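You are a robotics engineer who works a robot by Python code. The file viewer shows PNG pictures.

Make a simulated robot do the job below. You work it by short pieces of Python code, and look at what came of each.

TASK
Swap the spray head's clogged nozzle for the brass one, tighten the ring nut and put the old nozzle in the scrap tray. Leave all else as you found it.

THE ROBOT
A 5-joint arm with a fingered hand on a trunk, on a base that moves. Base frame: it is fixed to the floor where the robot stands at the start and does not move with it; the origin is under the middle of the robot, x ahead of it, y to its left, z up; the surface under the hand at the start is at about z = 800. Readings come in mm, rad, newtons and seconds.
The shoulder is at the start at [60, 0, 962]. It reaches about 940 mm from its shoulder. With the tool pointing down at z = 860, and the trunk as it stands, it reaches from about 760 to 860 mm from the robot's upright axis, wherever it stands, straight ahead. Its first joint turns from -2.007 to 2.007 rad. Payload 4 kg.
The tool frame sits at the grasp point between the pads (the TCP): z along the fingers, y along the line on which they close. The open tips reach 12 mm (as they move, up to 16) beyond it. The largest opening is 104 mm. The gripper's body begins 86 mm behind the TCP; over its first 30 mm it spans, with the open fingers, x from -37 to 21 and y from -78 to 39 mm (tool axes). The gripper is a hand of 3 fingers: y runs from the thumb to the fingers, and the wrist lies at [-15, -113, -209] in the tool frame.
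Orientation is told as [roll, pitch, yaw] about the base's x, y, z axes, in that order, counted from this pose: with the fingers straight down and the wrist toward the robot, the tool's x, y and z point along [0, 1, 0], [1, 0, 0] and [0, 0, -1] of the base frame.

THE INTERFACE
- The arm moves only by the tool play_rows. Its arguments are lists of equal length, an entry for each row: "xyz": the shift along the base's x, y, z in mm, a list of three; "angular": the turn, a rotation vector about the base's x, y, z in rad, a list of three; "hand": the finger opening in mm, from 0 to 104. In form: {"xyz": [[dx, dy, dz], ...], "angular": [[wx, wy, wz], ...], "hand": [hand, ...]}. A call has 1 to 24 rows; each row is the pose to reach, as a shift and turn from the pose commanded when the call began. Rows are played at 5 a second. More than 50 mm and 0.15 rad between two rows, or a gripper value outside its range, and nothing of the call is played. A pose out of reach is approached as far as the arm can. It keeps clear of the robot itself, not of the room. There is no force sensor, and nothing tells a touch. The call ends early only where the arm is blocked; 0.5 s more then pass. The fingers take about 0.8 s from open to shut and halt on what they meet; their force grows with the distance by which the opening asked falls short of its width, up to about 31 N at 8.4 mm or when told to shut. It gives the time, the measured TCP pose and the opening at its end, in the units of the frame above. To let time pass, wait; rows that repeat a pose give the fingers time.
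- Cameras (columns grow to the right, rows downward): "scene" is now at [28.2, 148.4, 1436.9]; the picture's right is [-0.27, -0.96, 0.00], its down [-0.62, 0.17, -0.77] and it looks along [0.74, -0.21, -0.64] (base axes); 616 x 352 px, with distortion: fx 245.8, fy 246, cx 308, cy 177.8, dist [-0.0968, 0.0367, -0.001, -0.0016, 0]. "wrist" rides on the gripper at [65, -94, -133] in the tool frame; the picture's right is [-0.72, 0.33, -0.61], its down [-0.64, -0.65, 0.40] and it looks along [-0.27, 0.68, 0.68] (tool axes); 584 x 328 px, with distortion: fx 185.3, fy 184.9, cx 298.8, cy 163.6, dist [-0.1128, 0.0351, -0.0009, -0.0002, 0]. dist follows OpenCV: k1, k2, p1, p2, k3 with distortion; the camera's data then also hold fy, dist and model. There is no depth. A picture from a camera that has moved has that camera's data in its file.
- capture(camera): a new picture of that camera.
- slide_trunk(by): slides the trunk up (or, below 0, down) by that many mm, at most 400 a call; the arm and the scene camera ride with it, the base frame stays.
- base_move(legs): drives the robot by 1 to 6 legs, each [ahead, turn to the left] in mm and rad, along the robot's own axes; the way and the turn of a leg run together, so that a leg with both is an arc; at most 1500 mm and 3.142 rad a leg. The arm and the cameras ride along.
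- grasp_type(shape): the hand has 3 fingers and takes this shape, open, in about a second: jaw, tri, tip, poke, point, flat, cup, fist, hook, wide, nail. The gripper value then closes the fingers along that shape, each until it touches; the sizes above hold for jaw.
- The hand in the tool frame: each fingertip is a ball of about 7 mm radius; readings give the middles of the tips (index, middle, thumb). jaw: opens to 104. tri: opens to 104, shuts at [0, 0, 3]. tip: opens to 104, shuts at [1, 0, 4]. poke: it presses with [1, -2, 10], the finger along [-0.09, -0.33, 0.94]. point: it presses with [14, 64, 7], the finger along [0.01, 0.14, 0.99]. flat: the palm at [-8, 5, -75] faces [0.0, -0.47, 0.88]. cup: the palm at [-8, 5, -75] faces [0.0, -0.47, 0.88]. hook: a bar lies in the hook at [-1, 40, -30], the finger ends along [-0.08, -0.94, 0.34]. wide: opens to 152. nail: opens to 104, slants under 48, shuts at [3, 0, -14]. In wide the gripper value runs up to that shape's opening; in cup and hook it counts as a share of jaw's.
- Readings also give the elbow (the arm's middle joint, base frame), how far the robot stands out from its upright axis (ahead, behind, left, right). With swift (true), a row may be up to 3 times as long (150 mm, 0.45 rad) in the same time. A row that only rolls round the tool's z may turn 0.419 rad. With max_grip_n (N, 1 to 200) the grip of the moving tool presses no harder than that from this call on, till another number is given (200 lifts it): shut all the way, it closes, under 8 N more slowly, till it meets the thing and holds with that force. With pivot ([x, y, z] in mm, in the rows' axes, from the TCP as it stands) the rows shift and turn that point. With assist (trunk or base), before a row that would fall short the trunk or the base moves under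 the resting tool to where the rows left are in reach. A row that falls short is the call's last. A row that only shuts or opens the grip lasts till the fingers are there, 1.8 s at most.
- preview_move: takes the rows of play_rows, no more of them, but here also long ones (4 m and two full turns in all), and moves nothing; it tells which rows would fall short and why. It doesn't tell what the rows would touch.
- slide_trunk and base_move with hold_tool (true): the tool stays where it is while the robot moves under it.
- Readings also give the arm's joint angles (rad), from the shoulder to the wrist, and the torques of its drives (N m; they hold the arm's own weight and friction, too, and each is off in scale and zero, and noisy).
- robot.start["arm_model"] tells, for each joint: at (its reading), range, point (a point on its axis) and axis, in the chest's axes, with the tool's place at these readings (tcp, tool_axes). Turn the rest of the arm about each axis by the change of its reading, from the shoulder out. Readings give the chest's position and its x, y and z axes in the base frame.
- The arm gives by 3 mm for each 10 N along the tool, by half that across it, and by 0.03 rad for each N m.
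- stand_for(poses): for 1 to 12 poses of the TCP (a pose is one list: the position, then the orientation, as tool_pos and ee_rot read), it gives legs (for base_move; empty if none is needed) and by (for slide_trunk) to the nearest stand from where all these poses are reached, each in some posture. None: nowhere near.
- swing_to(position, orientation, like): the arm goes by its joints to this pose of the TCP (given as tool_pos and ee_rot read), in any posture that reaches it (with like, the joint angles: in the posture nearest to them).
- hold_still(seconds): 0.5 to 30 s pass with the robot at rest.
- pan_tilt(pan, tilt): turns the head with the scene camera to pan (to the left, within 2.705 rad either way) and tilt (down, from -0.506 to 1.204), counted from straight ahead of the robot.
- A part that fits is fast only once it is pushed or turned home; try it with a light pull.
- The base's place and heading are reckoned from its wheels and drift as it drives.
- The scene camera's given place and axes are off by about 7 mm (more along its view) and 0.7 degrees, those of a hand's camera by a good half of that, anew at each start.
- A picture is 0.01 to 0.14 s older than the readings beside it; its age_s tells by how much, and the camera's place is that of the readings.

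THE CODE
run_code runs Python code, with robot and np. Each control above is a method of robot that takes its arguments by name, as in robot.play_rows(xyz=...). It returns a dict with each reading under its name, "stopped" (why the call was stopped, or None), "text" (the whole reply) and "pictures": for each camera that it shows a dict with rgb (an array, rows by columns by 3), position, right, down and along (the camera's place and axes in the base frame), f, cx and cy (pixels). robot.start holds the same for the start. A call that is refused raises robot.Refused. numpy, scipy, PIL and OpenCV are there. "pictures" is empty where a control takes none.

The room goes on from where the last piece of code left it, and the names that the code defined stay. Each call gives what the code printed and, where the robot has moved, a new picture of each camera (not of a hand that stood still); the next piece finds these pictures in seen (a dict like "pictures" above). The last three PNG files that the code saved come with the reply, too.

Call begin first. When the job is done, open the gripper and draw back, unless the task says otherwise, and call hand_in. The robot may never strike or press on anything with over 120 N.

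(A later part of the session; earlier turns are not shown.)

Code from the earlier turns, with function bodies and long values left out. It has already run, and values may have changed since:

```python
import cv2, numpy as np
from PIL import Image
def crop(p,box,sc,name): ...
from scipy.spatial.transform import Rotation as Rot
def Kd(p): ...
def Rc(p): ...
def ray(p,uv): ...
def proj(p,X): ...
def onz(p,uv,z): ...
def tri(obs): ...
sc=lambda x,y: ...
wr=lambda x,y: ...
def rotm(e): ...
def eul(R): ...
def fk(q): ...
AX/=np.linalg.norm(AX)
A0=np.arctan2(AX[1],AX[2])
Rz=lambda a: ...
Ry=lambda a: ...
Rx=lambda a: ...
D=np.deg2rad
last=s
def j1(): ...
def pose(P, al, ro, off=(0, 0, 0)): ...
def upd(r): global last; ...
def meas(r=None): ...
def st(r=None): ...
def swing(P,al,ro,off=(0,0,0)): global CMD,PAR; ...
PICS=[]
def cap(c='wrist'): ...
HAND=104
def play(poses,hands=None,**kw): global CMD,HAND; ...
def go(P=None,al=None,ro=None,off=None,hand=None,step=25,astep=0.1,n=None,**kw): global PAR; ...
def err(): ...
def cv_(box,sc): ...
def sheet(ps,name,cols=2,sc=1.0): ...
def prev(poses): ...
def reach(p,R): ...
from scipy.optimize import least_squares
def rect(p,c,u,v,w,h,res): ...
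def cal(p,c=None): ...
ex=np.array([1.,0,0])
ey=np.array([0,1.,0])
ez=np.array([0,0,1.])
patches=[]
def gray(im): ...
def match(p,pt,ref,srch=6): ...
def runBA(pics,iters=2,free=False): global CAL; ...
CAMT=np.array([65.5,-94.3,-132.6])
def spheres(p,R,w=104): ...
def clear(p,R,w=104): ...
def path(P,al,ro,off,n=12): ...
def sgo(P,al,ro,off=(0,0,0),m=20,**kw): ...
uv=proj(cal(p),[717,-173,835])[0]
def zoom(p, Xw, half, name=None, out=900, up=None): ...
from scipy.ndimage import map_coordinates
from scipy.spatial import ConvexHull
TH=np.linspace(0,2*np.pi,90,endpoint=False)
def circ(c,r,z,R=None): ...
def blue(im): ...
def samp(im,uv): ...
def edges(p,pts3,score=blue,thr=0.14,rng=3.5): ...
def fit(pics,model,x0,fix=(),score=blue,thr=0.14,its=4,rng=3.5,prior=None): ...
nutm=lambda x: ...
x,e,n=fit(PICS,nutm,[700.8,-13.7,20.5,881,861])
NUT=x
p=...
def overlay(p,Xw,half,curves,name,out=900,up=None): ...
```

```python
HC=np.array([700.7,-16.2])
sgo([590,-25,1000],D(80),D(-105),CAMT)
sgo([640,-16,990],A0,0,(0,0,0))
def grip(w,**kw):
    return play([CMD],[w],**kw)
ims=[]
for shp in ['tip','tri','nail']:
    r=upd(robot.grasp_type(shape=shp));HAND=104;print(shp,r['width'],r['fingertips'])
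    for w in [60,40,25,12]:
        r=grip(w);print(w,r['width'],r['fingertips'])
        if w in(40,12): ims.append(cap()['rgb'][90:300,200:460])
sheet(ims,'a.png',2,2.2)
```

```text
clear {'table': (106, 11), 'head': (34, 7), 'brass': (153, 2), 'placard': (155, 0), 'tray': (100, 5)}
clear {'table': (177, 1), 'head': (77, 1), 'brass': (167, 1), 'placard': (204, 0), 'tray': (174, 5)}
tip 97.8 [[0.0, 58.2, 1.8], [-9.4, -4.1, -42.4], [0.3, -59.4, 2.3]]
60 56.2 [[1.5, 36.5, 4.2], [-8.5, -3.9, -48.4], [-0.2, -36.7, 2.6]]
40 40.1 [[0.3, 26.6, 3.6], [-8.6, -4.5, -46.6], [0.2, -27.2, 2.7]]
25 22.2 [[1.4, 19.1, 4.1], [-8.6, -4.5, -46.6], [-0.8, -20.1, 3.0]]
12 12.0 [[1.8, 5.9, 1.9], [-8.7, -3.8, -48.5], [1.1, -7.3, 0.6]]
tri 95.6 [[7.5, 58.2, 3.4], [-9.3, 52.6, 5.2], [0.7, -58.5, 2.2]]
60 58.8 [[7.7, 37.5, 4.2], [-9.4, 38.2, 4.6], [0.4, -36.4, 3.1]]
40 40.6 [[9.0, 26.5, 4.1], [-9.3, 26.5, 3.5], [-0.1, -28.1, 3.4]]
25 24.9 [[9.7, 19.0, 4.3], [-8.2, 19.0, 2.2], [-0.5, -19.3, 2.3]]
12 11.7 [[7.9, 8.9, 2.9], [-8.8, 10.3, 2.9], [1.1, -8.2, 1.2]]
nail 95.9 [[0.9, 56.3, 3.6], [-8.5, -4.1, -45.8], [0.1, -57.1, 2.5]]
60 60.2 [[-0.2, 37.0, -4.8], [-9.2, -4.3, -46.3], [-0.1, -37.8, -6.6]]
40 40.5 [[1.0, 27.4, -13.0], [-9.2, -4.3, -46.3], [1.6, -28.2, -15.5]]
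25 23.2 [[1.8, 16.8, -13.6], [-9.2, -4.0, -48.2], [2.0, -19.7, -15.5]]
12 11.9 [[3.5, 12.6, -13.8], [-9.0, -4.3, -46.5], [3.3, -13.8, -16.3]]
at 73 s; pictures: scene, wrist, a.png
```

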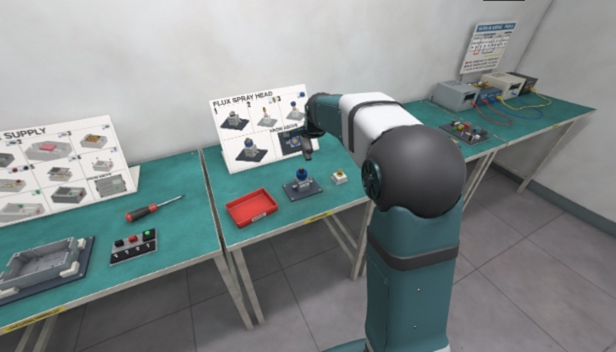

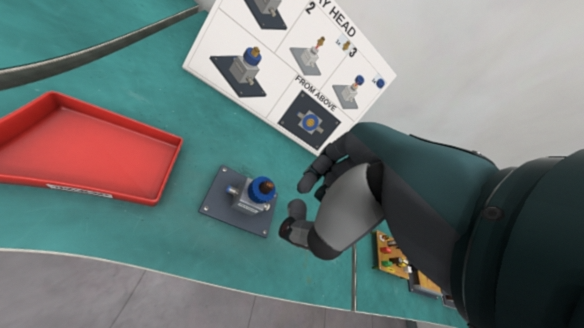

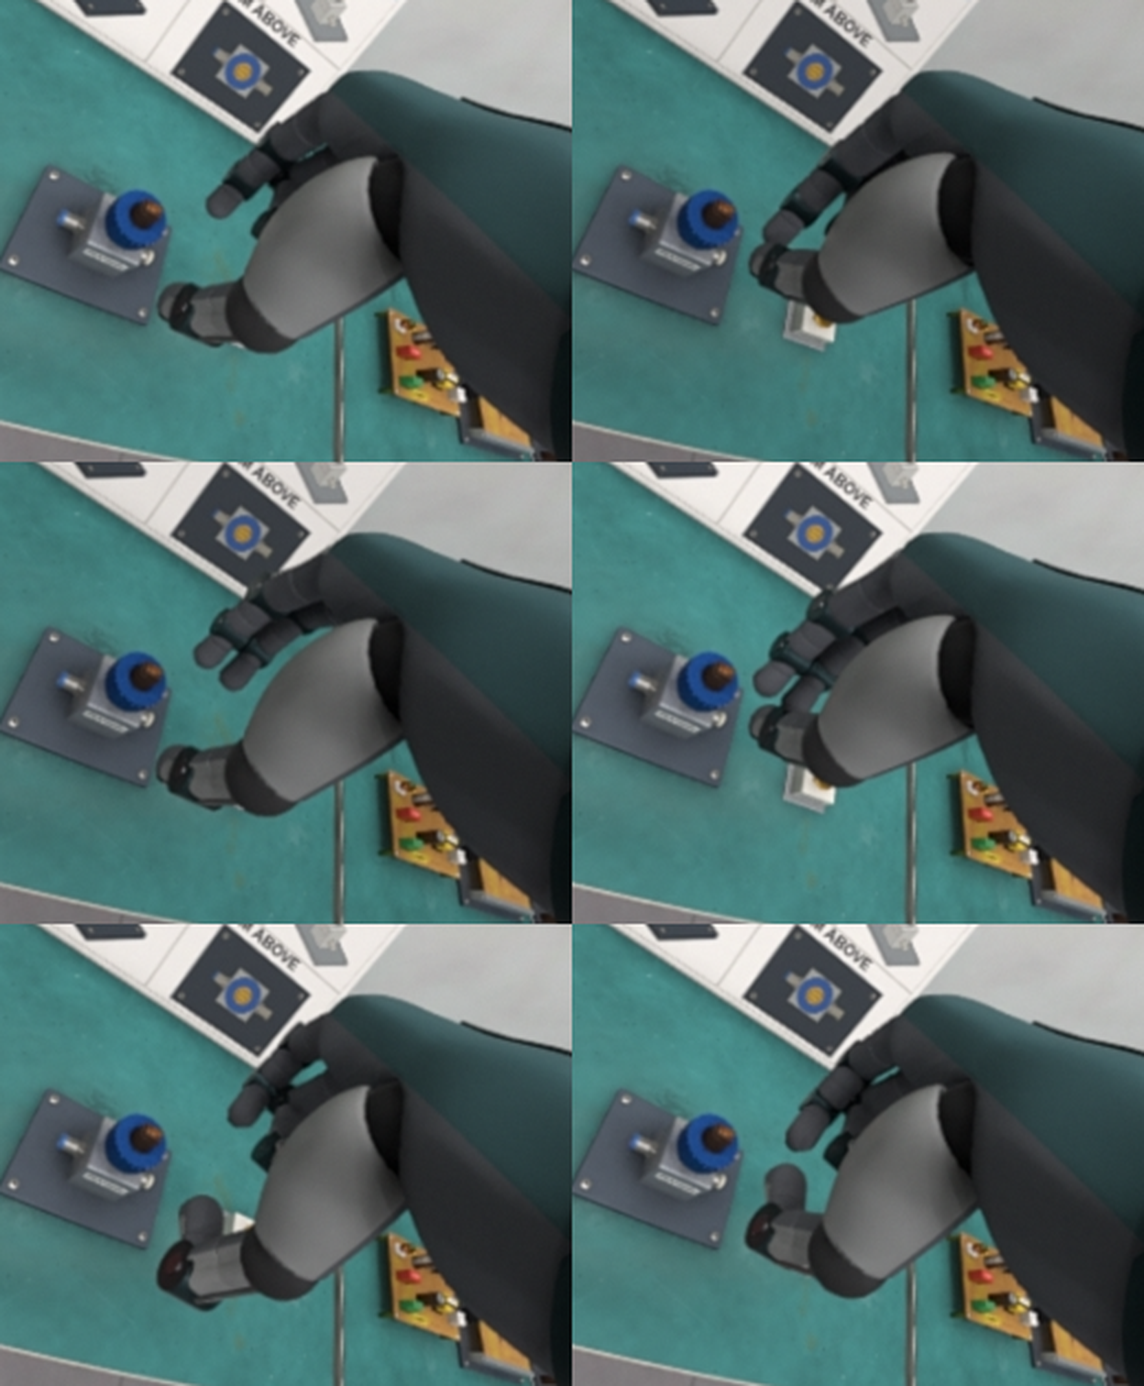

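```python
def alro(psi):
    al=np.arcsin(AX[1]/np.cos(psi));ro=-np.arcsin(np.sin(psi)/AX[2]);return al,ro
def ypose(P,psi,off): return pose(P,*alro(psi),off)
def yaw_of(R): return np.degrees(np.arctan2(R[1,1],R[0,1]))
def ygo(P,psi,off=None,hand=None,dpsi=D(4),step=10,**kw):
    # level pinch line; moves point off to P and the relative yaw to psi
    global PAR,PSI
    off=PAR[3] if off is None else np.array(off,float)
    P0=CMD[0]+CMD[1]@off;P=np.array(P,float);ps0=-np.arcsin(np.sin(PAR[2])*AX[2])
    n=max(1,int(np.ceil(max(np.linalg.norm(P-P0)/step,abs(psi-ps0)/dpsi)-1e-6)))
    ps=[ypose(P0+(P-P0)*t,ps0+(psi-ps0)*t,off) for t in np.arange(1,n+1)/n]
    r=play(ps,hand,**kw);PAR=(P,*alro(psi),off);return r
def where(off=None):
    off=PAR[3] if off is None else np.array(off,float)
    p,R=meas();return p+R@off
def tips():
    p,R=meas();return np.array(last['fingertips'])@R.T+p
upd(robot.grasp_type(shape='tri'));HAND=104
grip(64)
OFFN=np.array([0,0,3.5])
for ps in(-30,-15,0,15,30):
    p,R=ypose([*HC,875],D(ps),OFFN);print(ps,yaw_of(R),R[2,1],np.degrees(np.arcsin(R[2,0])))
ygo([*HC,940],D(-15),OFFN,step=20)
ygo([*HC,875],D(-15),step=8);robot.hold_still(seconds=0.5)
p=cap();st();print(where(),tips())
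overlay(p,[*HC,875],50,[nutm(NUT)[::3],tips()],'a.png');
```

```text
-30 -34.54150645923077 1.517090337515375e-16 25.785282892286194
-15 -18.753431390578804 6.082058901178576e-17 11.647159052164627
0 -2.740770699071605 1.1102230246251565e-16 0.0
15 13.416654943755558 6.082058901178576e-17 -11.647159052164627
30 29.651132149478688 1.517090337515375e-16 -25.785282892286194
t 78.8 stop None pos [700.1, -16.6, 878.9] rot [0.204, 0.0, -0.329] w 64.8 q [0.066, 0.504, 0.0, 1.637, 0.0, 0.328, 0.33] chestz 960.9
[700.329 -15.929 875.473] [[740.011 -19.786 876.553]
 [733.892 -36.472 873.592]
 [662.321  -3.763 875.722]]
at 79 s; pictures: scene, wrist, a.png
```

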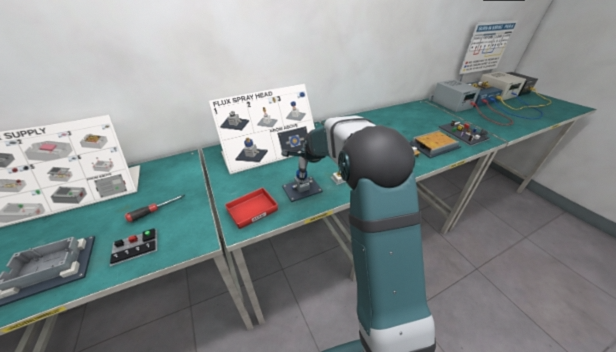

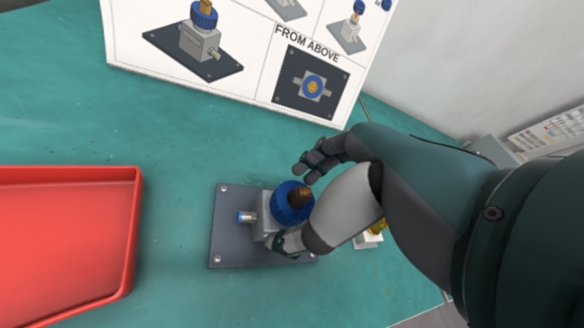

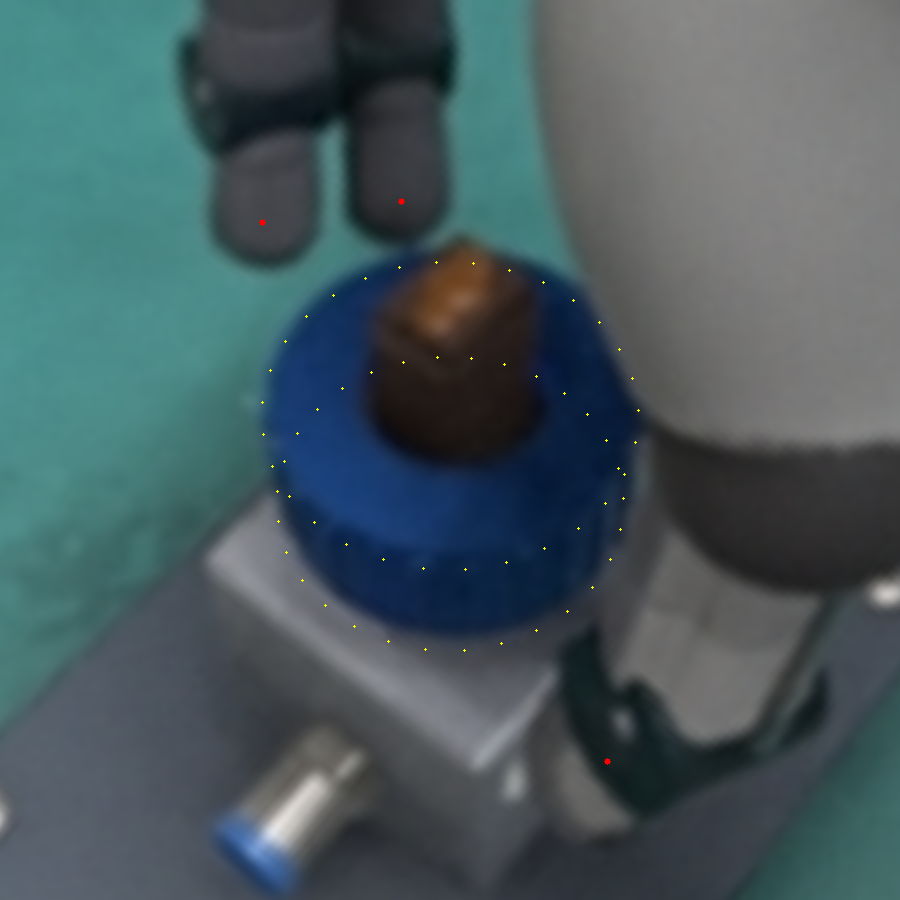

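```python
def rep(tag=''):
    p,R=meas();print(tag,'yaw %.1f (cmd %.1f)'%(yaw_of(R),yaw_of(CMD[1])),'at',where(),'w',last['width'],'tips',last['fingertips'],'tq',last['joint torques'])
rep('open')
grip(0,max_grip_n=200);robot.hold_still(seconds=0.5);pA=cap();rep('shut')
for ps in(-10,-5,0,5,10,15):
    ygo([*HC,875],D(ps),dpsi=D(2.5));rep(ps)
pB=cap()
def nutview(ps,name,z=875,half=40):
    sheet([zoom(p,[*HC,z],half,out=600) for p in ps],name,min(len(ps),2))
nutview([pA,pB],'a.png')
```

```text
open yaw -18.9 (cmd -18.8) at [700.329 -15.929 875.473] w 64.8 tips [[9.2, 38.8, 4.3], [-8.8, 38.4, 3.6], [-0.7, -39.9, 3.1]] tq [-0.21, -17.6, 0.76, -7.18, -0.1, -0.7, -0.07]
shut yaw -18.8 (cmd -18.8) at [700.83  -16.025 875.373] w 26.6 tips [[8.5, 21.8, 3.7], [-8.4, 22.3, 3.7], [1.9, -24.8, 2.3]] tq [0.82, -18.13, 0.89, -6.8, -0.09, -0.41, -0.2]
-10 yaw -13.9 (cmd -13.4) at [699.325 -18.235 875.133] w 26.3 tips [[9.9, 22.0, 4.1], [-9.3, 20.9, 4.7], [1.7, -24.9, 2.7]] tq [-1.71, -19.16, 0.78, -7.23, -0.09, -0.36, -0.16]
-5 yaw -8.5 (cmd -8.1) at [701.153 -18.467 874.708] w 26.4 tips [[11.4, 22.0, 3.9], [-8.4, 21.0, 3.5], [5.0, -24.4, 3.5]] tq [-1.89, -17.66, 0.68, -6.83, -0.12, -0.39, -0.28]
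0 yaw -3.3 (cmd -2.7) at [701.004 -18.297 874.8  ] w 25.9 tips [[11.4, 22.0, 3.9], [-9.5, 20.4, 3.9], [5.0, -24.4, 3.5]] tq [-0.96, -19.18, 0.71, -7.65, -0.13, -0.47, -0.44]
5 yaw 2.0 (cmd 2.6) at [701.614 -17.513 875.807] w 25.7 tips [[11.4, 21.0, 3.7], [-8.7, 21.3, 4.2], [1.0, -23.9, 2.2]] tq [-2.76, -19.58, 0.65, -7.68, -0.1, -0.67, -0.21]
10 yaw 7.8 (cmd 8.1) at [700.579 -15.151 874.33 ] w 24.9 tips [[11.4, 18.4, 2.8], [-9.2, 22.2, 4.2], [-5.3, -24.0, 1.5]] tq [-1.71, -18.83, 0.8, -7.44, -0.1, -0.59, -0.16]
15 yaw 13.4 (cmd 13.4) at [701.776 -14.18  874.571] w 24.7 tips [[8.9, 18.9, 2.9], [-8.1, 22.4, 4.5], [-4.2, -25.0, 3.9]] tq [-3.41, -19.44, 0.9, -7.99, -0.1, -0.39, -0.03]
at 87 s; pictures: scene, wrist, a.png
```

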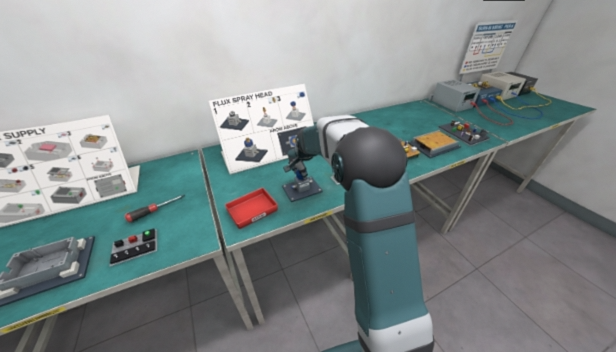

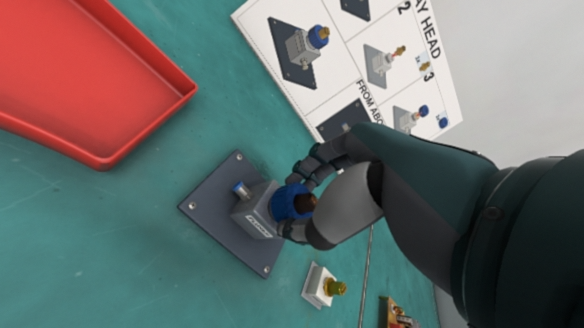

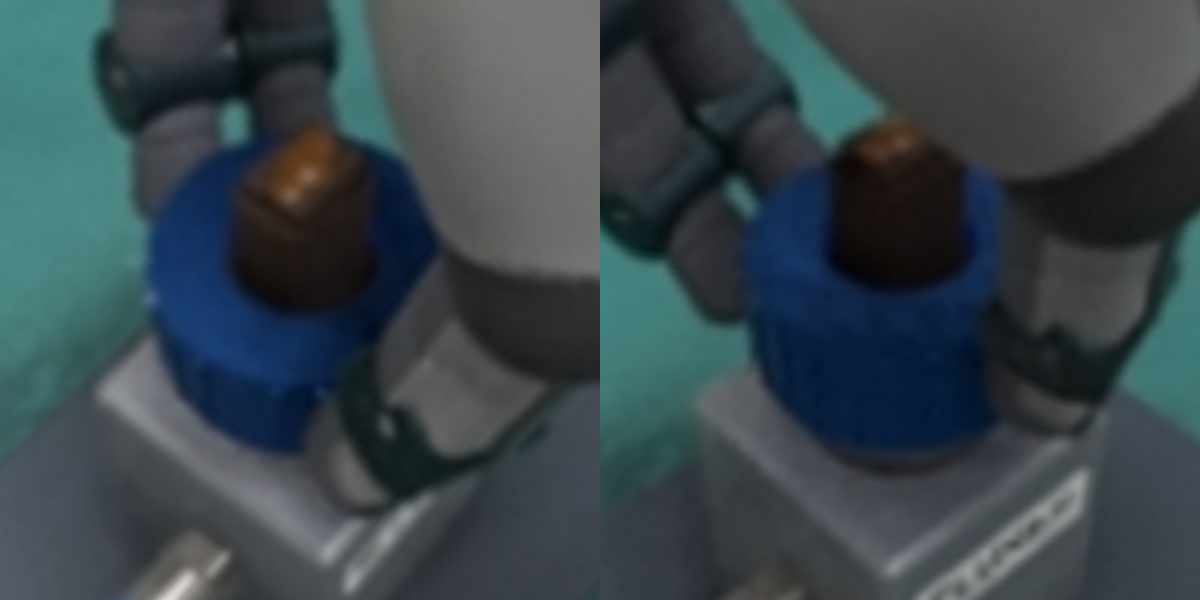

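```python
grip(64);rep('open')
ygo([*HC,950],D(15),step=15)
def toview():
    sgo([595,-25,1010],D(80),D(-105),CAMT,m=15)
    sgo([595,-25,925],D(80),D(-105),CAMT,step=15,m=15);robot.hold_still(seconds=0.5)
    return cap()
def fromview(P,psi,off):
    sgo([595,-25,1010],D(80),D(-105),CAMT,m=15)
    sgo(P,*alro(psi),off,m=15)
pV1=toview()
nutview([PICS[14],pV1],'a.png',875,32)
print(fit([PICS[14]],nutm,NUT,fix=(0,2)),fit([pV1],nutm,NUT,fix=(0,2)))
```

```text
open yaw 13.4 (cmd 13.4) at [700.263 -16.283 876.371] w 62.6 tips [[8.8, 39.2, 4.5], [-7.7, 38.0, 4.1], [0.2, -40.6, 3.6]] tq [0.36, -18.7, 0.73, -7.25, -0.09, -0.67, -0.12]
clear {'table': (148, 0), 'head': (49, 2), 'brass': (146, 2), 'placard': (200, 0), 'tray': (157, 0)}
clear {'table': (100, 11), 'head': (28, 7), 'brass': (153, 11), 'placard': (166, 0), 'tray': (94, 5)}
(array([700.7  , -15.399,  20.066, 883.942, 865.825]), np.float64(0.43), [75]) (array([700.7  , -15.664,  20.066, 884.031, 865.917]), np.float64(0.46), [76])
at 98 s; pictures: scene, wrist, a.png
```

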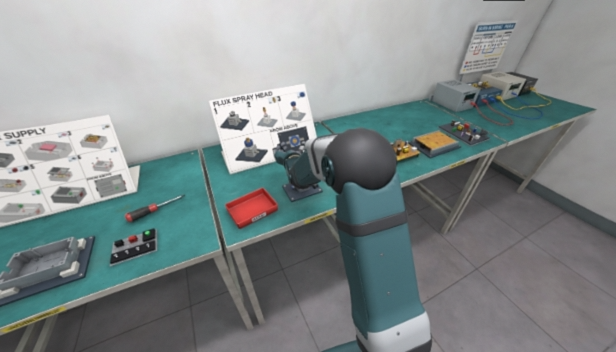

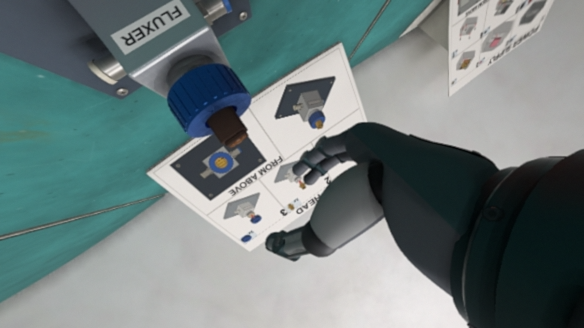

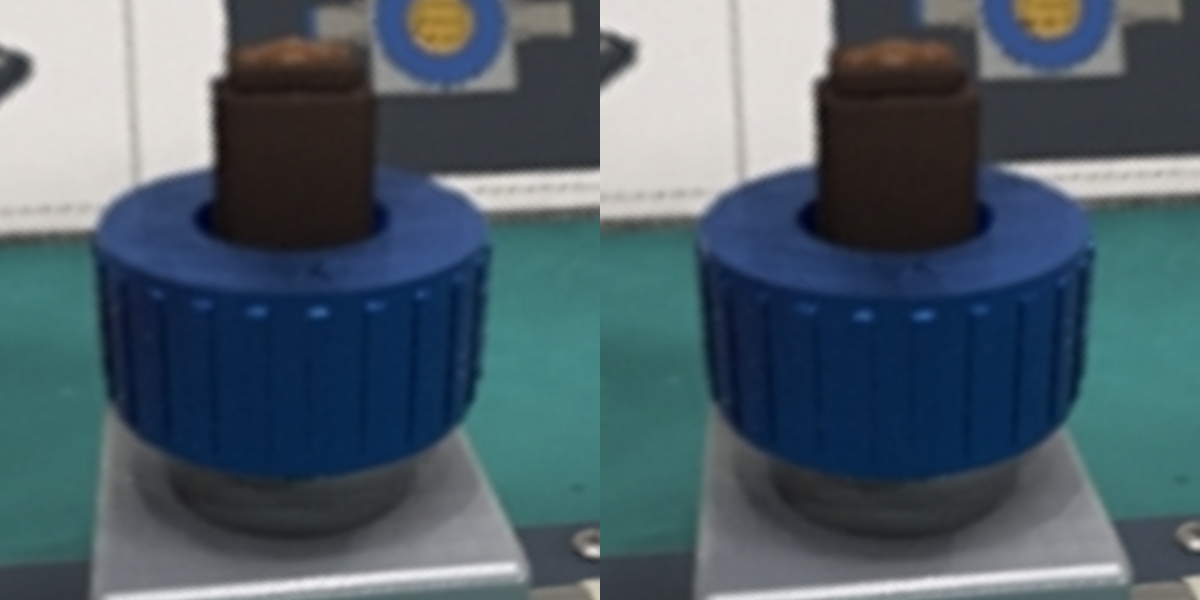

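```python
fromview([*HC,950],D(-17.5),OFFN)
ygo([*HC,875],D(-17.5),step=8);rep('open')
grip(0);rep('shut')
for ps in(-10,-2.5,5,12.5,17.5):
    ygo([*HC,875],D(ps),dpsi=D(2.5));rep(ps)
grip(64);rep('open')
ygo([*HC,950],D(17.5),step=15)
pV2=toview()
nutview([pV1,pV2],'a.png',875,32)
print(fit([pV2],nutm,NUT,fix=(0,2)))
```

```text
clear {'table': (107, 11), 'head': (35, 7), 'brass': (156, 11), 'placard': (169, 0), 'tray': (101, 5)}
clear {'table': (138, 1), 'head': (39, 1), 'brass': (132, 1), 'placard': (214, 0), 'tray': (138, 2)}
open yaw -21.4 (cmd -21.4) at [700.505 -15.93  873.699] w 62.6 tips [[8.8, 39.2, 4.5], [-7.7, 38.0, 4.1], [0.2, -40.6, 3.6]] tq [-0.22, -17.34, 0.82, -7.29, -0.08, -0.69, -0.07]
shut yaw -21.4 (cmd -21.4) at [700.605 -15.83  873.299] w 29.8 tips [[8.8, 22.3, 3.3], [-8.1, 22.9, 3.8], [1.0, -24.4, 2.9]] tq [0.78, -18.27, 0.82, -7.41, -0.07, -0.44, -0.1]
-10 yaw -13.4 (cmd -13.4) at [700.016 -15.358 874.13 ] w 28.6 tips [[8.8, 22.3, 3.3], [-9.5, 22.6, 4.5], [-0.8, -24.8, 3.3]] tq [-0.19, -19.08, 0.71, -8.02, -0.09, -0.71, -0.08]
-2.5 yaw -5.5 (cmd -5.4) at [700.2   -15.288 874.102] w 29.1 tips [[9.0, 20.8, 3.2], [-9.5, 22.6, 4.5], [-0.6, -23.5, 2.6]] tq [0.96, -18.12, 0.76, -6.07, -0.09, 0.07, -0.28]
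5 yaw 2.3 (cmd 2.6) at [700.12  -15.32  874.307] w 27.6 tips [[9.0, 20.8, 3.2], [-7.2, 22.6, 4.5], [0.2, -24.4, 2.9]] tq [0.6, -17.5, 0.75, -7.31, -0.13, -0.28, -0.23]
12.5 yaw 10.4 (cmd 10.7) at [700.61  -16.257 873.846] w 28.4 tips [[9.0, 20.8, 3.2], [-7.2, 22.6, 4.5], [-0.7, -24.3, 3.6]] tq [0.17, -17.63, 0.81, -6.89, -0.1, 0.02, -0.18]
17.5 yaw 16.2 (cmd 16.1) at [700.642 -16.4   873.901] w 27.2 tips [[9.1, 21.6, 3.0], [-6.6, 21.3, 3.1], [-0.7, -24.3, 3.6]] tq [0.0, -17.93, 0.72, -6.38, -0.08, -0.29, -0.21]
open yaw 16.3 (cmd 16.1) at [700.639 -16.707 873.603] w 64.8 tips [[9.1, 39.0, 4.0], [-9.3, 39.0, 3.1], [-0.9, -39.9, 2.8]] tq [-0.15, -17.61, 0.9, -7.61, -0.1, -0.54, -0.07]
clear {'table': (148, 0), 'head': (49, 2), 'brass': (146, 2), 'placard': (201, 0), 'tray': (155, 0)}
clear {'table': (100, 11), 'head': (28, 7), 'brass': (153, 11), 'placard': (166, 0), 'tray': (94, 5)}
(array([700.7  , -14.906,  20.066, 885.634, 867.052]), np.float64(0.38), [76])
at 127 s; pictures: scene, wrist, a.png
```

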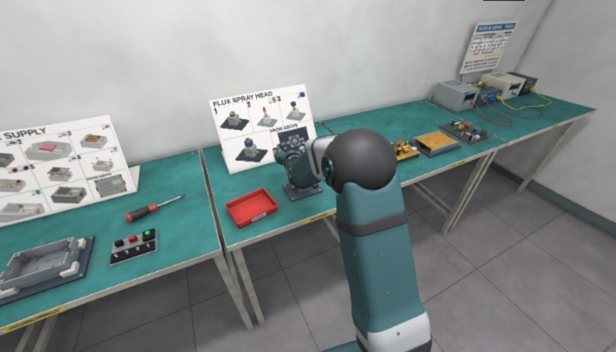

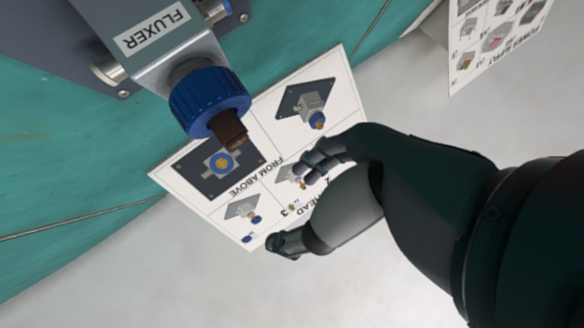

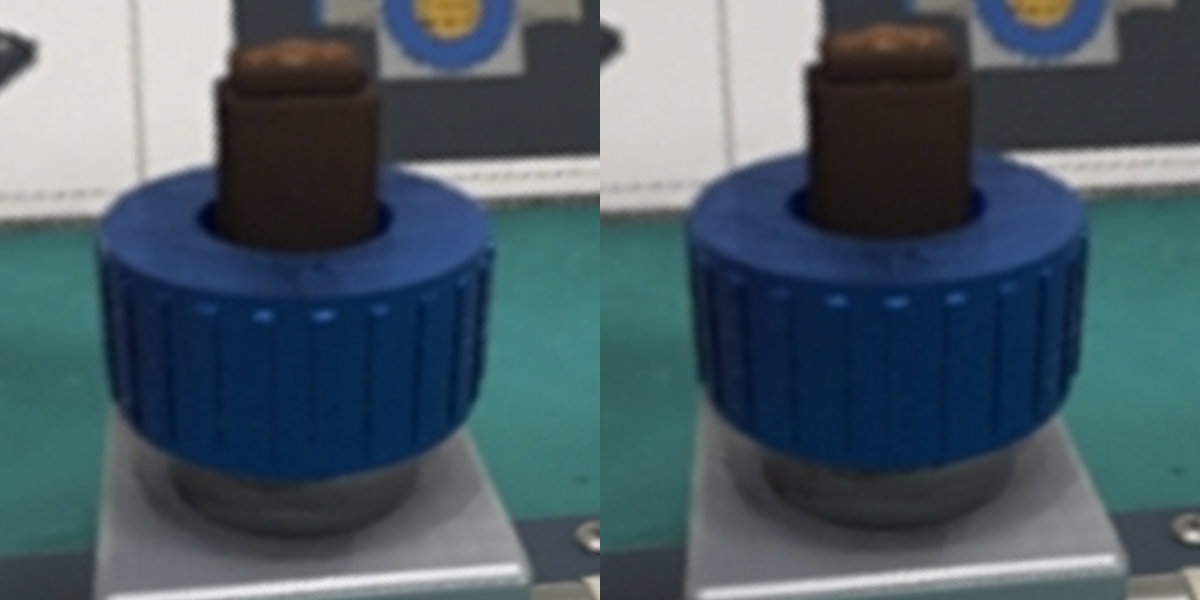

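```python
# per-picture pose refinement against a reference picture, using fixed patches
hx=Rz(D(9.7))@ex;hy=Rz(D(9.7))@ey
H3=np.array([*HC,0.])
def shiftcam(p,t,rv=(0,0,0)):
    q=dict(cal(p));q['position']=q['position']+np.array(t);R=Rot.from_rotvec(rv).as_matrix()@Rc(q);q['right'],q['down'],q['along']=R.T;q['cam']='fixed';q.pop('raw',None);return q
def refine(p,pats=None,verbose=False):
    pats=pats or patches
    q=shiftcam(p,[0,0,0]);x=np.zeros(6)
    for it in range(2):
        ob=[]
        for pt in pats:
            rp=pt[7] if len(pt)>7 else cal(PICS[pt[5]])
            ref=gray(rect(rp,pt[0],pt[1],pt[2],pt[3],pt[3],pt[4])[0]);uv=match(q,pt,ref)
            if uv is not None: ob.append((pt[0],uv,pt[6]))
        if not ob: print('no patches');return q
        A=np.array([o[0] for o in ob]);B=np.array([o[1] for o in ob])
        sol=least_squares(lambda x:np.r_[(proj(shiftcam(p,x[:3],x[3:]),A)-B).ravel()/0.15,x[:3]/0.9,x[3:]/0.003],x,loss='soft_l1',x_scale=[1,1,1,.003,.003,.003])
        x=sol.x;q=shiftcam(p,x[:3],x[3:])
    if verbose: print('refine',len(ob),[o[2] for o in ob if not o[2].startswith('pl')],x,'rms',(sol.fun[:2*len(ob)]*0.15).std().round(2))
    q['dx']=x;return q
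RV=[refine(p,verbose=True) for p in (PICS[14],pV1,pV2)]
def unwrap(q,c,r,z0,z1,a0=110,a1=250):
    a=D(np.arange(a0,a1,0.25));z=np.arange(z1,z0,-0.1)
    A,Z=np.meshgrid(a,z);Xw=np.stack([c[0]+r*np.cos(A),c[1]+r*np.sin(A),Z],-1)
    uv=proj(q,Xw.reshape(-1,3)).reshape(A.shape+(2,)).astype(np.float32)
    return cv2.remap(q['rgb'],uv[...,0],uv[...,1],cv2.INTER_CUBIC)
for q in RV: print(fit([q],nutm,NUT,fix=(0,2)))
sheet([np.clip(unwrap(q,HC,20.1,860,890).astype(float)*2.0,0,255).astype(np.uint8) for q in RV],'a.png',1,1.4)
sheet([zoom(q,[*HC,865],45,out=500) for q in RV],'b.png',3)
```

```text
refine 15 [] [-0.147  0.549  0.559  0.001  0.007 -0.001] rms 0.28
refine 14 [] [-0.284  0.503  0.216  0.002  0.006  0.   ] rms 0.26
refine 14 [] [ 0.637  0.235 -0.195  0.002  0.01  -0.001] rms 0.26
(array([700.7  , -14.852,  20.066, 883.542, 865.327]), np.float64(0.46), [76])
(array([700.7  , -15.001,  20.066, 883.402, 865.132]), np.float64(0.41), [76])
(array([700.7  , -14.689,  20.066, 884.336, 865.982]), np.float64(0.37), [76])
at 127 s; pictures: a.png, b.png
```

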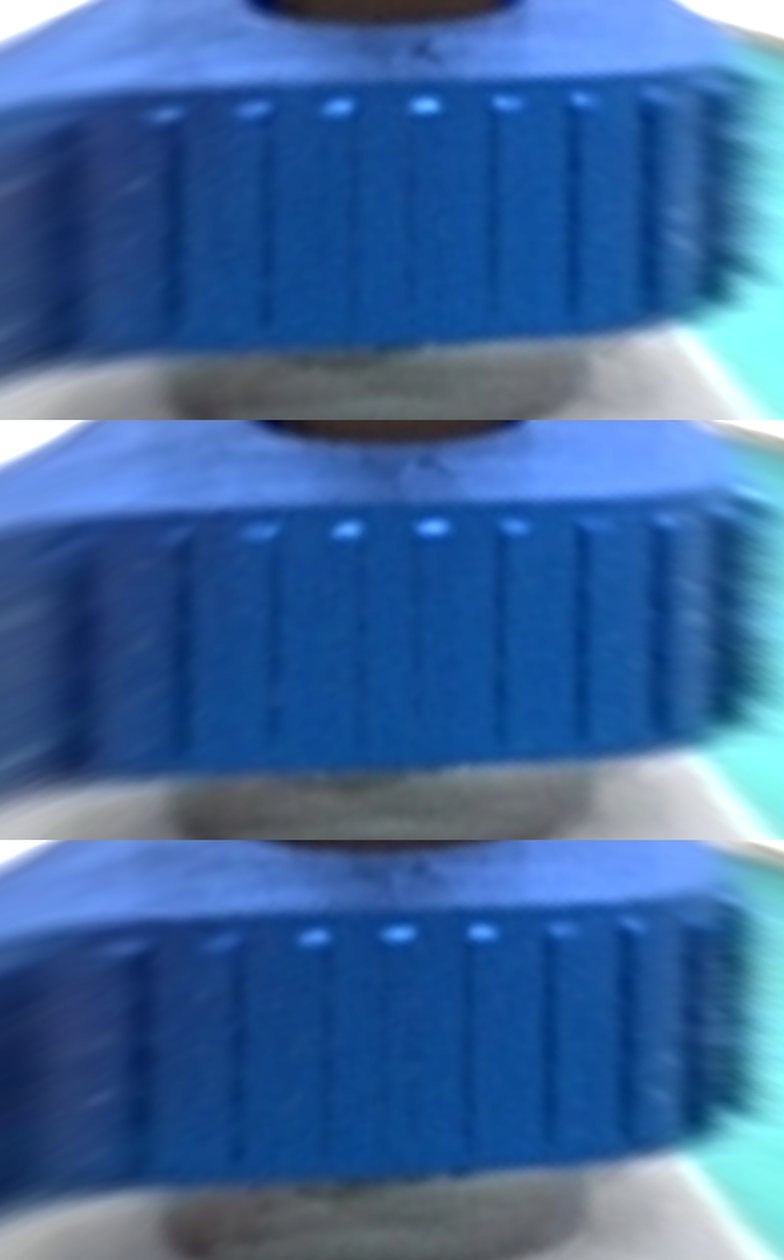

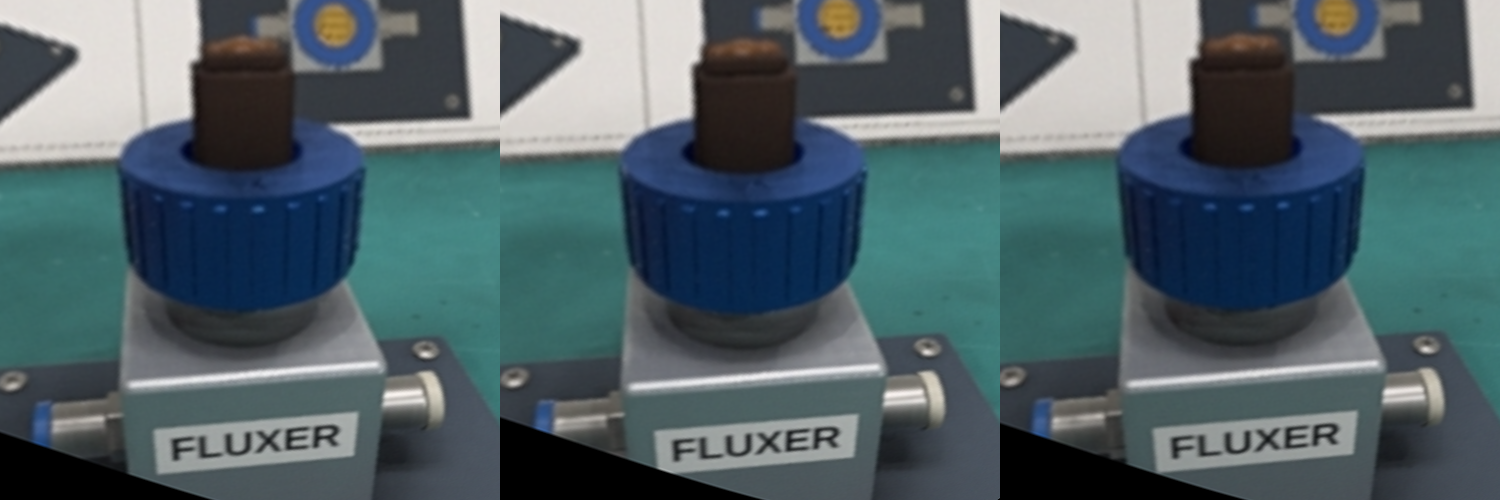

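```python
TURN=[32.2,37.6]
def stroke(z,a,b,N=200,dz=0.0,wopen=60,verbose=True,mid=False):
    ygo([*HC,z],D(a),dpsi=D(6),hand=wopen)
    grip(0,max_grip_n=N);y0=yaw_of(meas()[1])
    if verbose: rep(' shut')
    if mid:
        ygo([*HC,z+dz/2],D((a+b)/2),dpsi=D(3));rep(' mid')
    ygo([*HC,z+dz],D(b),dpsi=D(3))
    if verbose: rep(' end')
    TURN.append(round(yaw_of(meas()[1])-y0,1))
    grip(wopen)
fromview([*HC,950],D(-20),OFFN)
ygo([*HC,876],D(-20),step=8)
for k in range(4): stroke(876,-20,20,dz=0.3)
ygo([*HC,950],D(20),step=15)
pV3=toview();RV.append(refine(pV3,verbose=True));print(fit([RV[-1]],nutm,NUT,fix=(0,2)),TURN,sum(TURN))
sheet([zoom(q,[*HC,870],36,out=600) for q in (RV[0],RV[-1])],'b.png',2)
```

```text
clear {'table': (107, 11), 'head': (35, 7), 'brass': (156, 11), 'placard': (169, 0), 'tray': (101, 5)}
clear {'table': (138, 1), 'head': (39, 1), 'brass': (130, 1), 'placard': (214, 0), 'tray': (137, 2)}
 shut yaw -24.0 (cmd -24.0) at [700.794 -16.524 875.534] w 27.3 tips [[8.2, 21.2, 4.1], [-10.2, 21.8, 2.8], [0.4, -24.0, 2.3]] tq [0.33, -17.93, 0.8, -7.83, -0.09, -0.91, -0.08]
 end yaw 18.5 (cmd 18.8) at [700.512 -16.491 875.63 ] w 25.9 tips [[9.8, 19.9, 2.9], [-10.6, 22.1, 3.9], [-0.8, -23.8, 2.9]] tq [-1.66, -17.1, 0.8, -7.24, -0.11, -0.35, -0.14]
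 shut yaw -23.9 (cmd -24.0) at [700.102 -16.728 874.534] w 29.8 tips [[8.3, 22.3, 4.0], [-8.0, 21.5, 3.1], [0.8, -23.6, 3.5]] tq [1.22, -17.98, 0.86, -8.37, -0.1, -0.93, -0.12]
 end yaw 18.5 (cmd 18.8) at [700.404 -16.297 876.731] w 27.4 tips [[9.8, 19.9, 3.3], [-8.5, 22.1, 4.2], [0.3, -23.8, 3.1]] tq [-1.8, -18.01, 0.75, -7.12, -0.1, -0.48, -0.12]
 shut yaw -23.9 (cmd -24.0) at [699.787 -16.228 876.032] w 30.6 tips [[8.8, 21.7, 3.4], [-9.8, 23.0, 3.6], [-0.6, -24.3, 2.8]] tq [-0.01, -17.99, 0.74, -6.63, -0.11, -0.34, -0.11]
 end yaw 18.4 (cmd 18.8) at [701.505 -15.193 875.93 ] w 27.6 tips [[10.7, 19.7, 3.1], [-9.8, 23.0, 3.6], [-2.1, -23.5, 3.3]] tq [-1.69, -17.41, 0.71, -7.09, -0.1, -0.56, -0.14]
 shut yaw -24.1 (cmd -24.0) at [700.593 -16.023 875.034] w 33.4 tips [[8.5, 23.2, 3.6], [-8.7, 21.8, 2.8], [1.7, -24.3, 3.5]] tq [0.56, -17.92, 0.77, -7.15, -0.1, -0.57, -0.12]
 end yaw 18.9 (cmd 18.8) at [701.109 -15.202 876.032] w 27.6 tips [[9.1, 19.7, 2.9], [-7.6, 22.1, 3.8], [-1.2, -24.4, 3.0]] tq [-0.53, -17.05, 0.73, -6.69, -0.11, 0.0, -0.2]
clear {'table': (148, 0), 'head': (49, 2), 'brass': (147, 2), 'placard': (203, 0), 'tray': (154, 0)}
clear {'table': (100, 11), 'head': (28, 7), 'brass': (153, 11), 'placard': (167, 0), 'tray': (94, 5)}
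refine 14 [] [-0.068  0.412  0.108  0.002  0.007  0.   ] rms 0.25
(array([700.7  , -14.883,  20.066, 884.579, 866.283]), np.float64(0.29), [76]) [32.2, 37.6, np.float64(42.5), np.float64(42.5), np.float64(42.4), np.float64(43.0)] 240.20000000000002
at 177 s; pictures: scene, wrist, b.png
```

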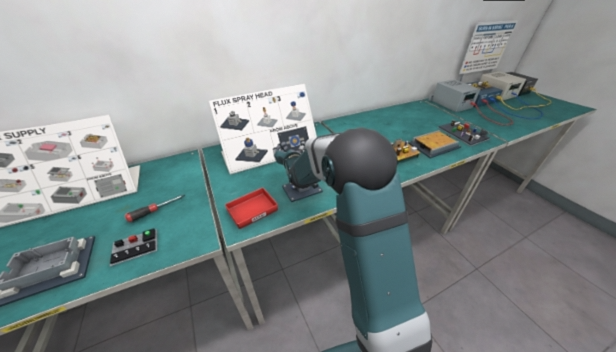

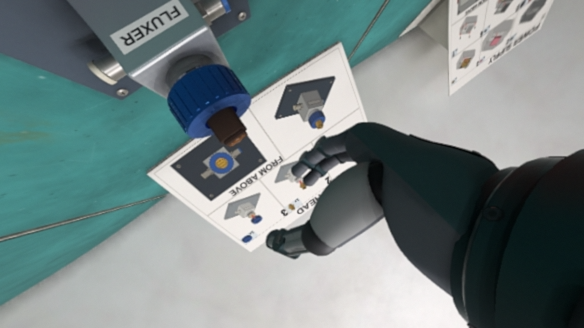

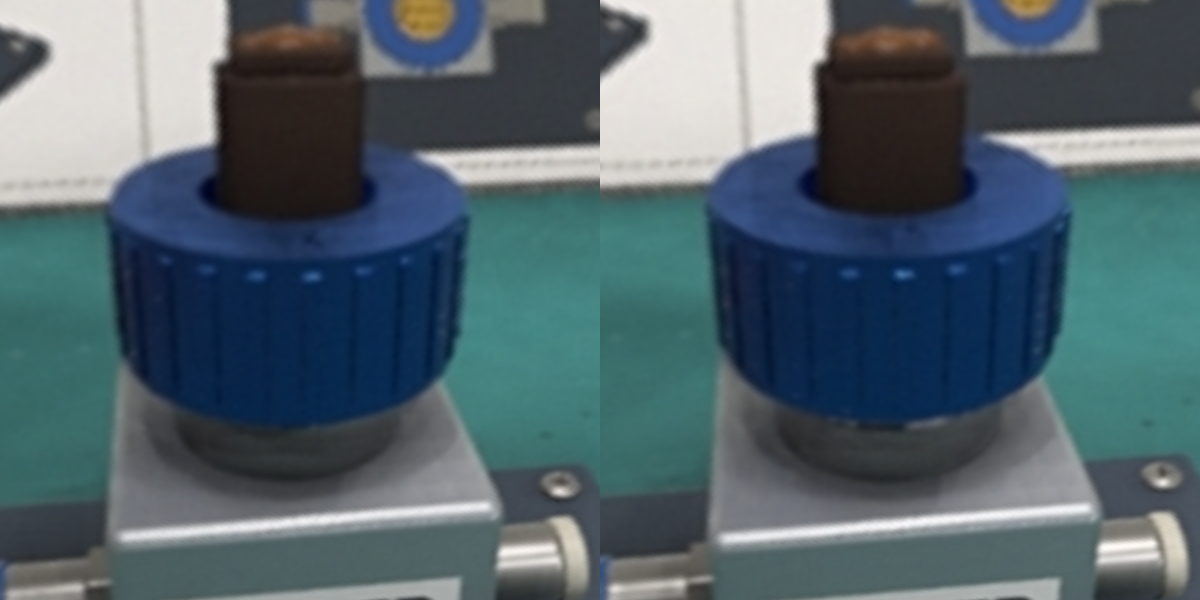

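```python
def tq(n=3):
    T=[];Z=[]
    for i in range(n):
        upd(robot.hold_still(seconds=0.5));T.append(last['joint torques']);Z.append(where())
    return np.mean(T,0),np.mean(Z,0)
def pulltest(z,d=3.0):
    t0,z0=tq(2);ygo([*HC,z+d],0);t1,z1=tq(2)
    print('  pull: dtq2 %.2f dtq4 %.2f dz %.2f tipsz'%(t1[1]-t0[1],t1[3]-t0[3],z1[2]-z0[2]),[t[2] for t in last['fingertips']])
    return t1[1]-t0[1],t1[3]-t0[3]
fromview([*HC,950],D(-20),OFFN)
ygo([*HC,876.5],D(-20),step=8)
def stroke2(z):
    ygo([*HC,z],D(-20),dpsi=D(6),hand=60)
    grip(0);y0=yaw_of(meas()[1])
    ygo([*HC,z],0,dpsi=D(3))
    a,b=pulltest(z)
    return a,b,y0
a,b,y0=stroke2(876.5)
p=cap();q=refine(p,verbose=True);print(fit([q],nutm,NUT+[0,0,0,1,1],fix=(0,1,2)))
zoom(q,[*HC,875],40,'a.png');
```

```text
clear {'table': (107, 11), 'head': (35, 7), 'brass': (156, 11), 'placard': (171, 0), 'tray': (101, 5)}
clear {'table': (138, 1), 'head': (38, 1), 'brass': (131, 1), 'placard': (215, 0), 'tray': (138, 2)}
  pull: dtq2 -3.49 dtq4 -2.25 dz 0.50 tipsz [3.0, 4.1, 2.6]
refine 14 ['scrFL', 'scrFR', 'scrBL'] [-1.295 -1.248 -0.773  0.003  0.003  0.004] rms 0.16
(array([700.7  , -16.203,  20.066, 883.649, 866.361]), np.float64(0.67), [53])
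at 194 s; pictures: scene, wrist, a.png
```

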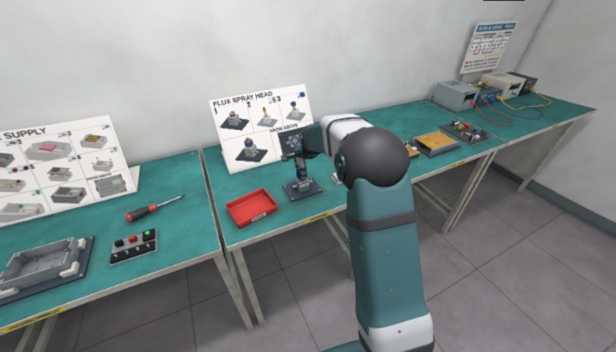

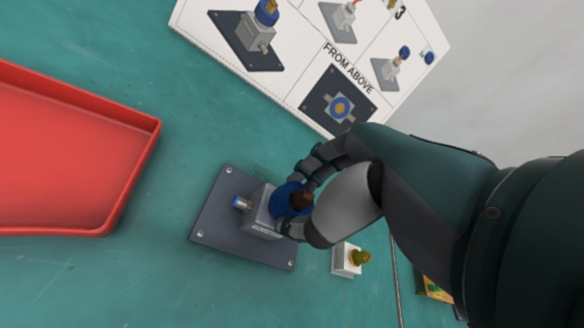

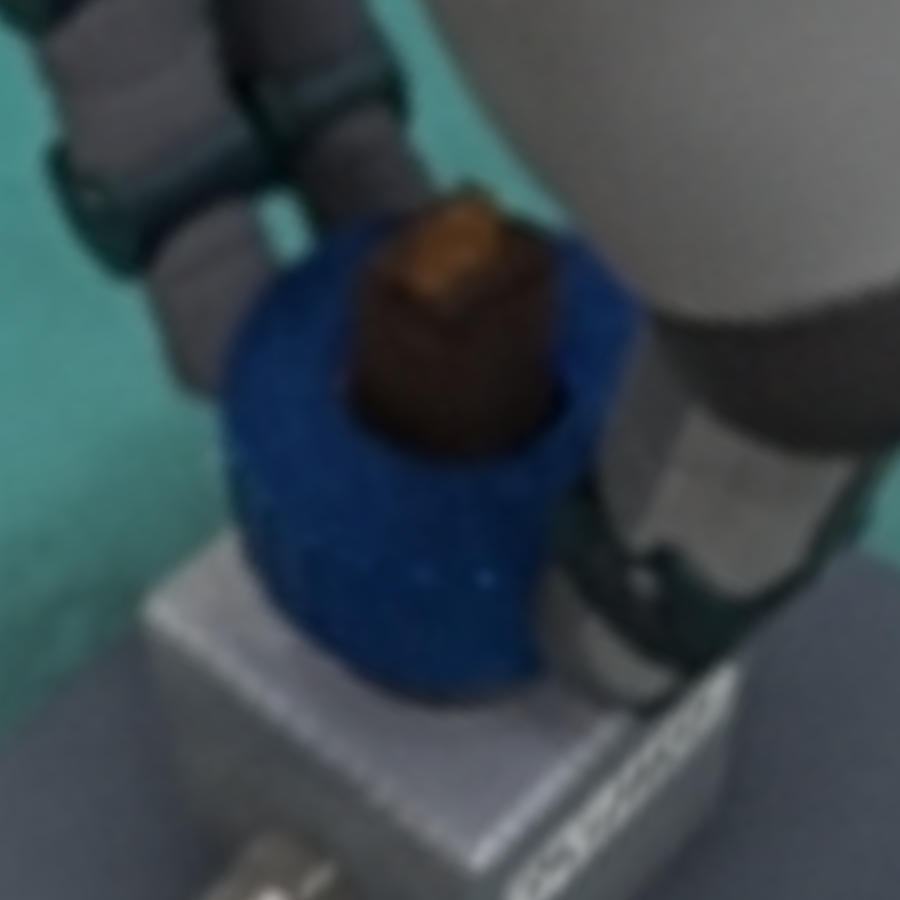

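```python
def pulltest(z,d=3.0):
    t0,z0=tq(2);ygo([*HC,z+d],0);t1,z1=tq(2)
    print('  pull: dtq2 %.2f dtq4 %.2f dz %.2f w %.1f'%(t1[1]-t0[1],t1[3]-t0[3],z1[2]-z0[2],last['width']),z1)
    return t1[1]-t0[1],t1[3]-t0[3],z1[2]-z0[2]
def finish(z,y0):
    ygo([*HC,z+1],0);ygo([*HC,z+0.7],D(20),dpsi=D(3));TURN.append(round(yaw_of(meas()[1])-y0,1));grip(60)
z=876.5
finish(z,y0)
def loop(n):
    global z,y0
    for k in range(n):
        z=875.3+sum(TURN)/360*1.5
        ygo([*HC,z],D(-20),dpsi=D(6),hand=60)
        grip(0);y0=yaw_of(meas()[1])
        ygo([*HC,z],0,dpsi=D(3))
        print('turn',round(sum(TURN)+21),end='')
        a,b,dz=pulltest(z)
        if a+1.5*b>-4 or dz>2.2: print('maybe free');return True
        finish(z,y0)
    return False
fr=loop(5)
p=cap();q=refine(p,verbose=True);print(fit([q],nutm,NUT+[0,0,0,2,2],fix=(0,1,2)))
zoom(q,[*HC,875],40,'a.png');
```

```text
turn 304  pull: dtq2 -2.91 dtq4 -1.57 dz 0.40 w 25.3 [701.7   -16.193 877.4  ]
turn 346  pull: dtq2 -4.51 dtq4 -2.69 dz 0.55 w 26.8 [701.6   -15.993 878.1  ]
turn 389  pull: dtq2 -4.42 dtq4 -2.53 dz 1.00 w 25.7 [700.968 -16.587 876.5  ]
turn 432  pull: dtq2 -3.04 dtq4 -1.87 dz 0.50 w 28.0 [699.613 -16.537 879.4  ]
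turn 475  pull: dtq2 -3.53 dtq4 -2.02 dz 0.40 w 27.9 [700.707 -15.997 876.6  ]
refine 12 ['scrFL', 'scrFR', 'scrBL'] [ 0.024 -2.013 -0.071  0.005  0.002  0.006] rms 0.23
(array([700.7  , -16.203,  20.066, 884.981, 867.419]), np.float64(0.59), [78])
at 255 s; pictures: scene, wrist, a.png
```

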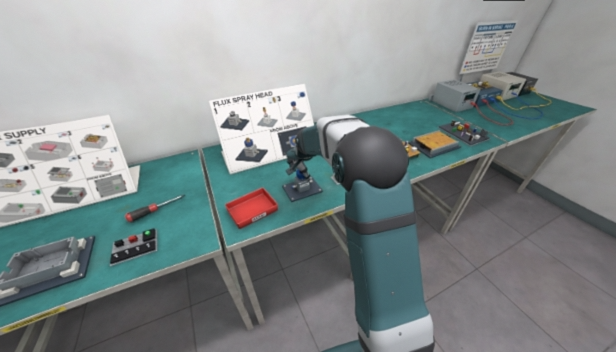

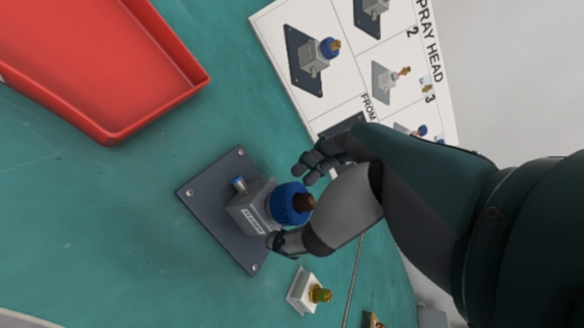

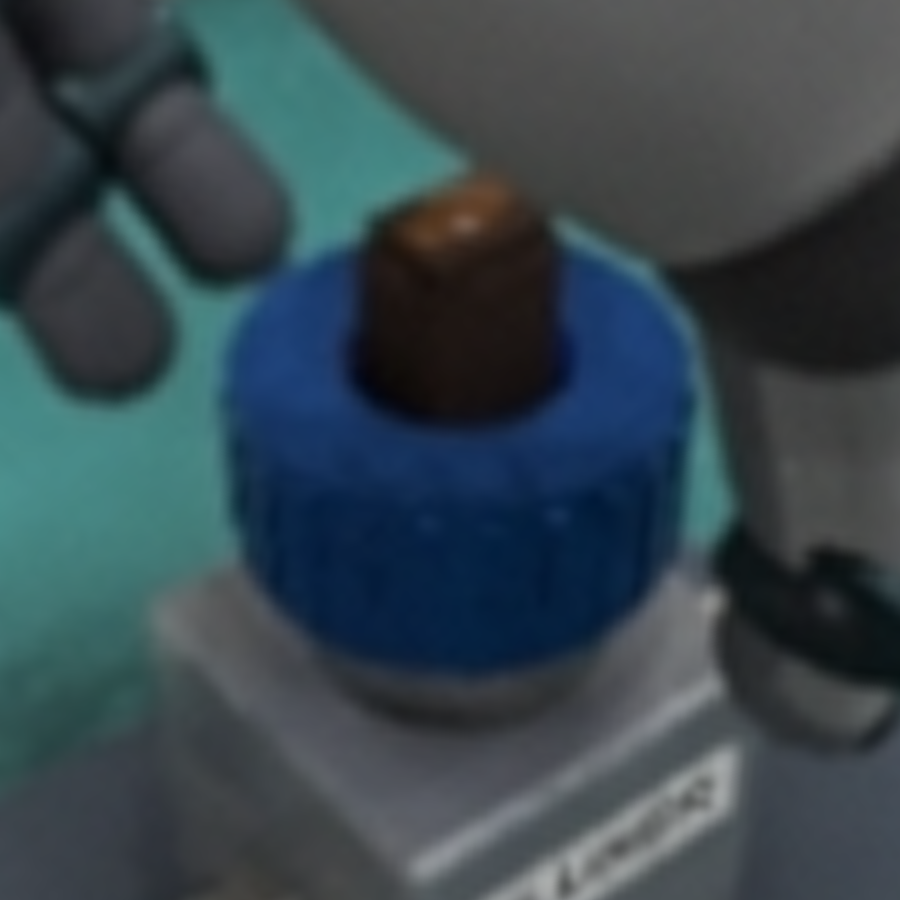

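```python
fr=loop(6)
p=cap();q=refine(p,verbose=True);print(fit([q],nutm,NUT+[0,0,0,3,3],fix=(0,1,2)),sum(TURN))
zoom(q,[*HC,875],40,'a.png');
```

```text
turn 518  pull: dtq2 -3.27 dtq4 -1.83 dz 0.35 w 25.9 [700.811 -15.54  877.8  ]
turn 561  pull: dtq2 -2.99 dtq4 -1.43 dz 0.40 w 27.3 [700.611 -15.894 877.6  ]
turn 603  pull: dtq2 -4.12 dtq4 -2.51 dz 0.25 w 26.9 [700.448 -14.531 878.75 ]
turn 646  pull: dtq2 -4.22 dtq4 -3.65 dz 0.50 w 27.8 [701.404 -14.283 879.   ]
turn 689  pull: dtq2 -1.89 dtq4 -0.83 dz 0.30 w 27.0 [701.354 -16.343 878.6  ]
maybe free
refine 14 ['scrFL', 'scrFR', 'scrBL'] [-0.699 -2.077  0.291  0.006  0.001  0.004] rms 0.17
(array([700.7  , -16.203,  20.066, 885.061, 868.832]), np.float64(0.58), [53]) 667.6
at 308 s; pictures: scene, wrist, a.png
```

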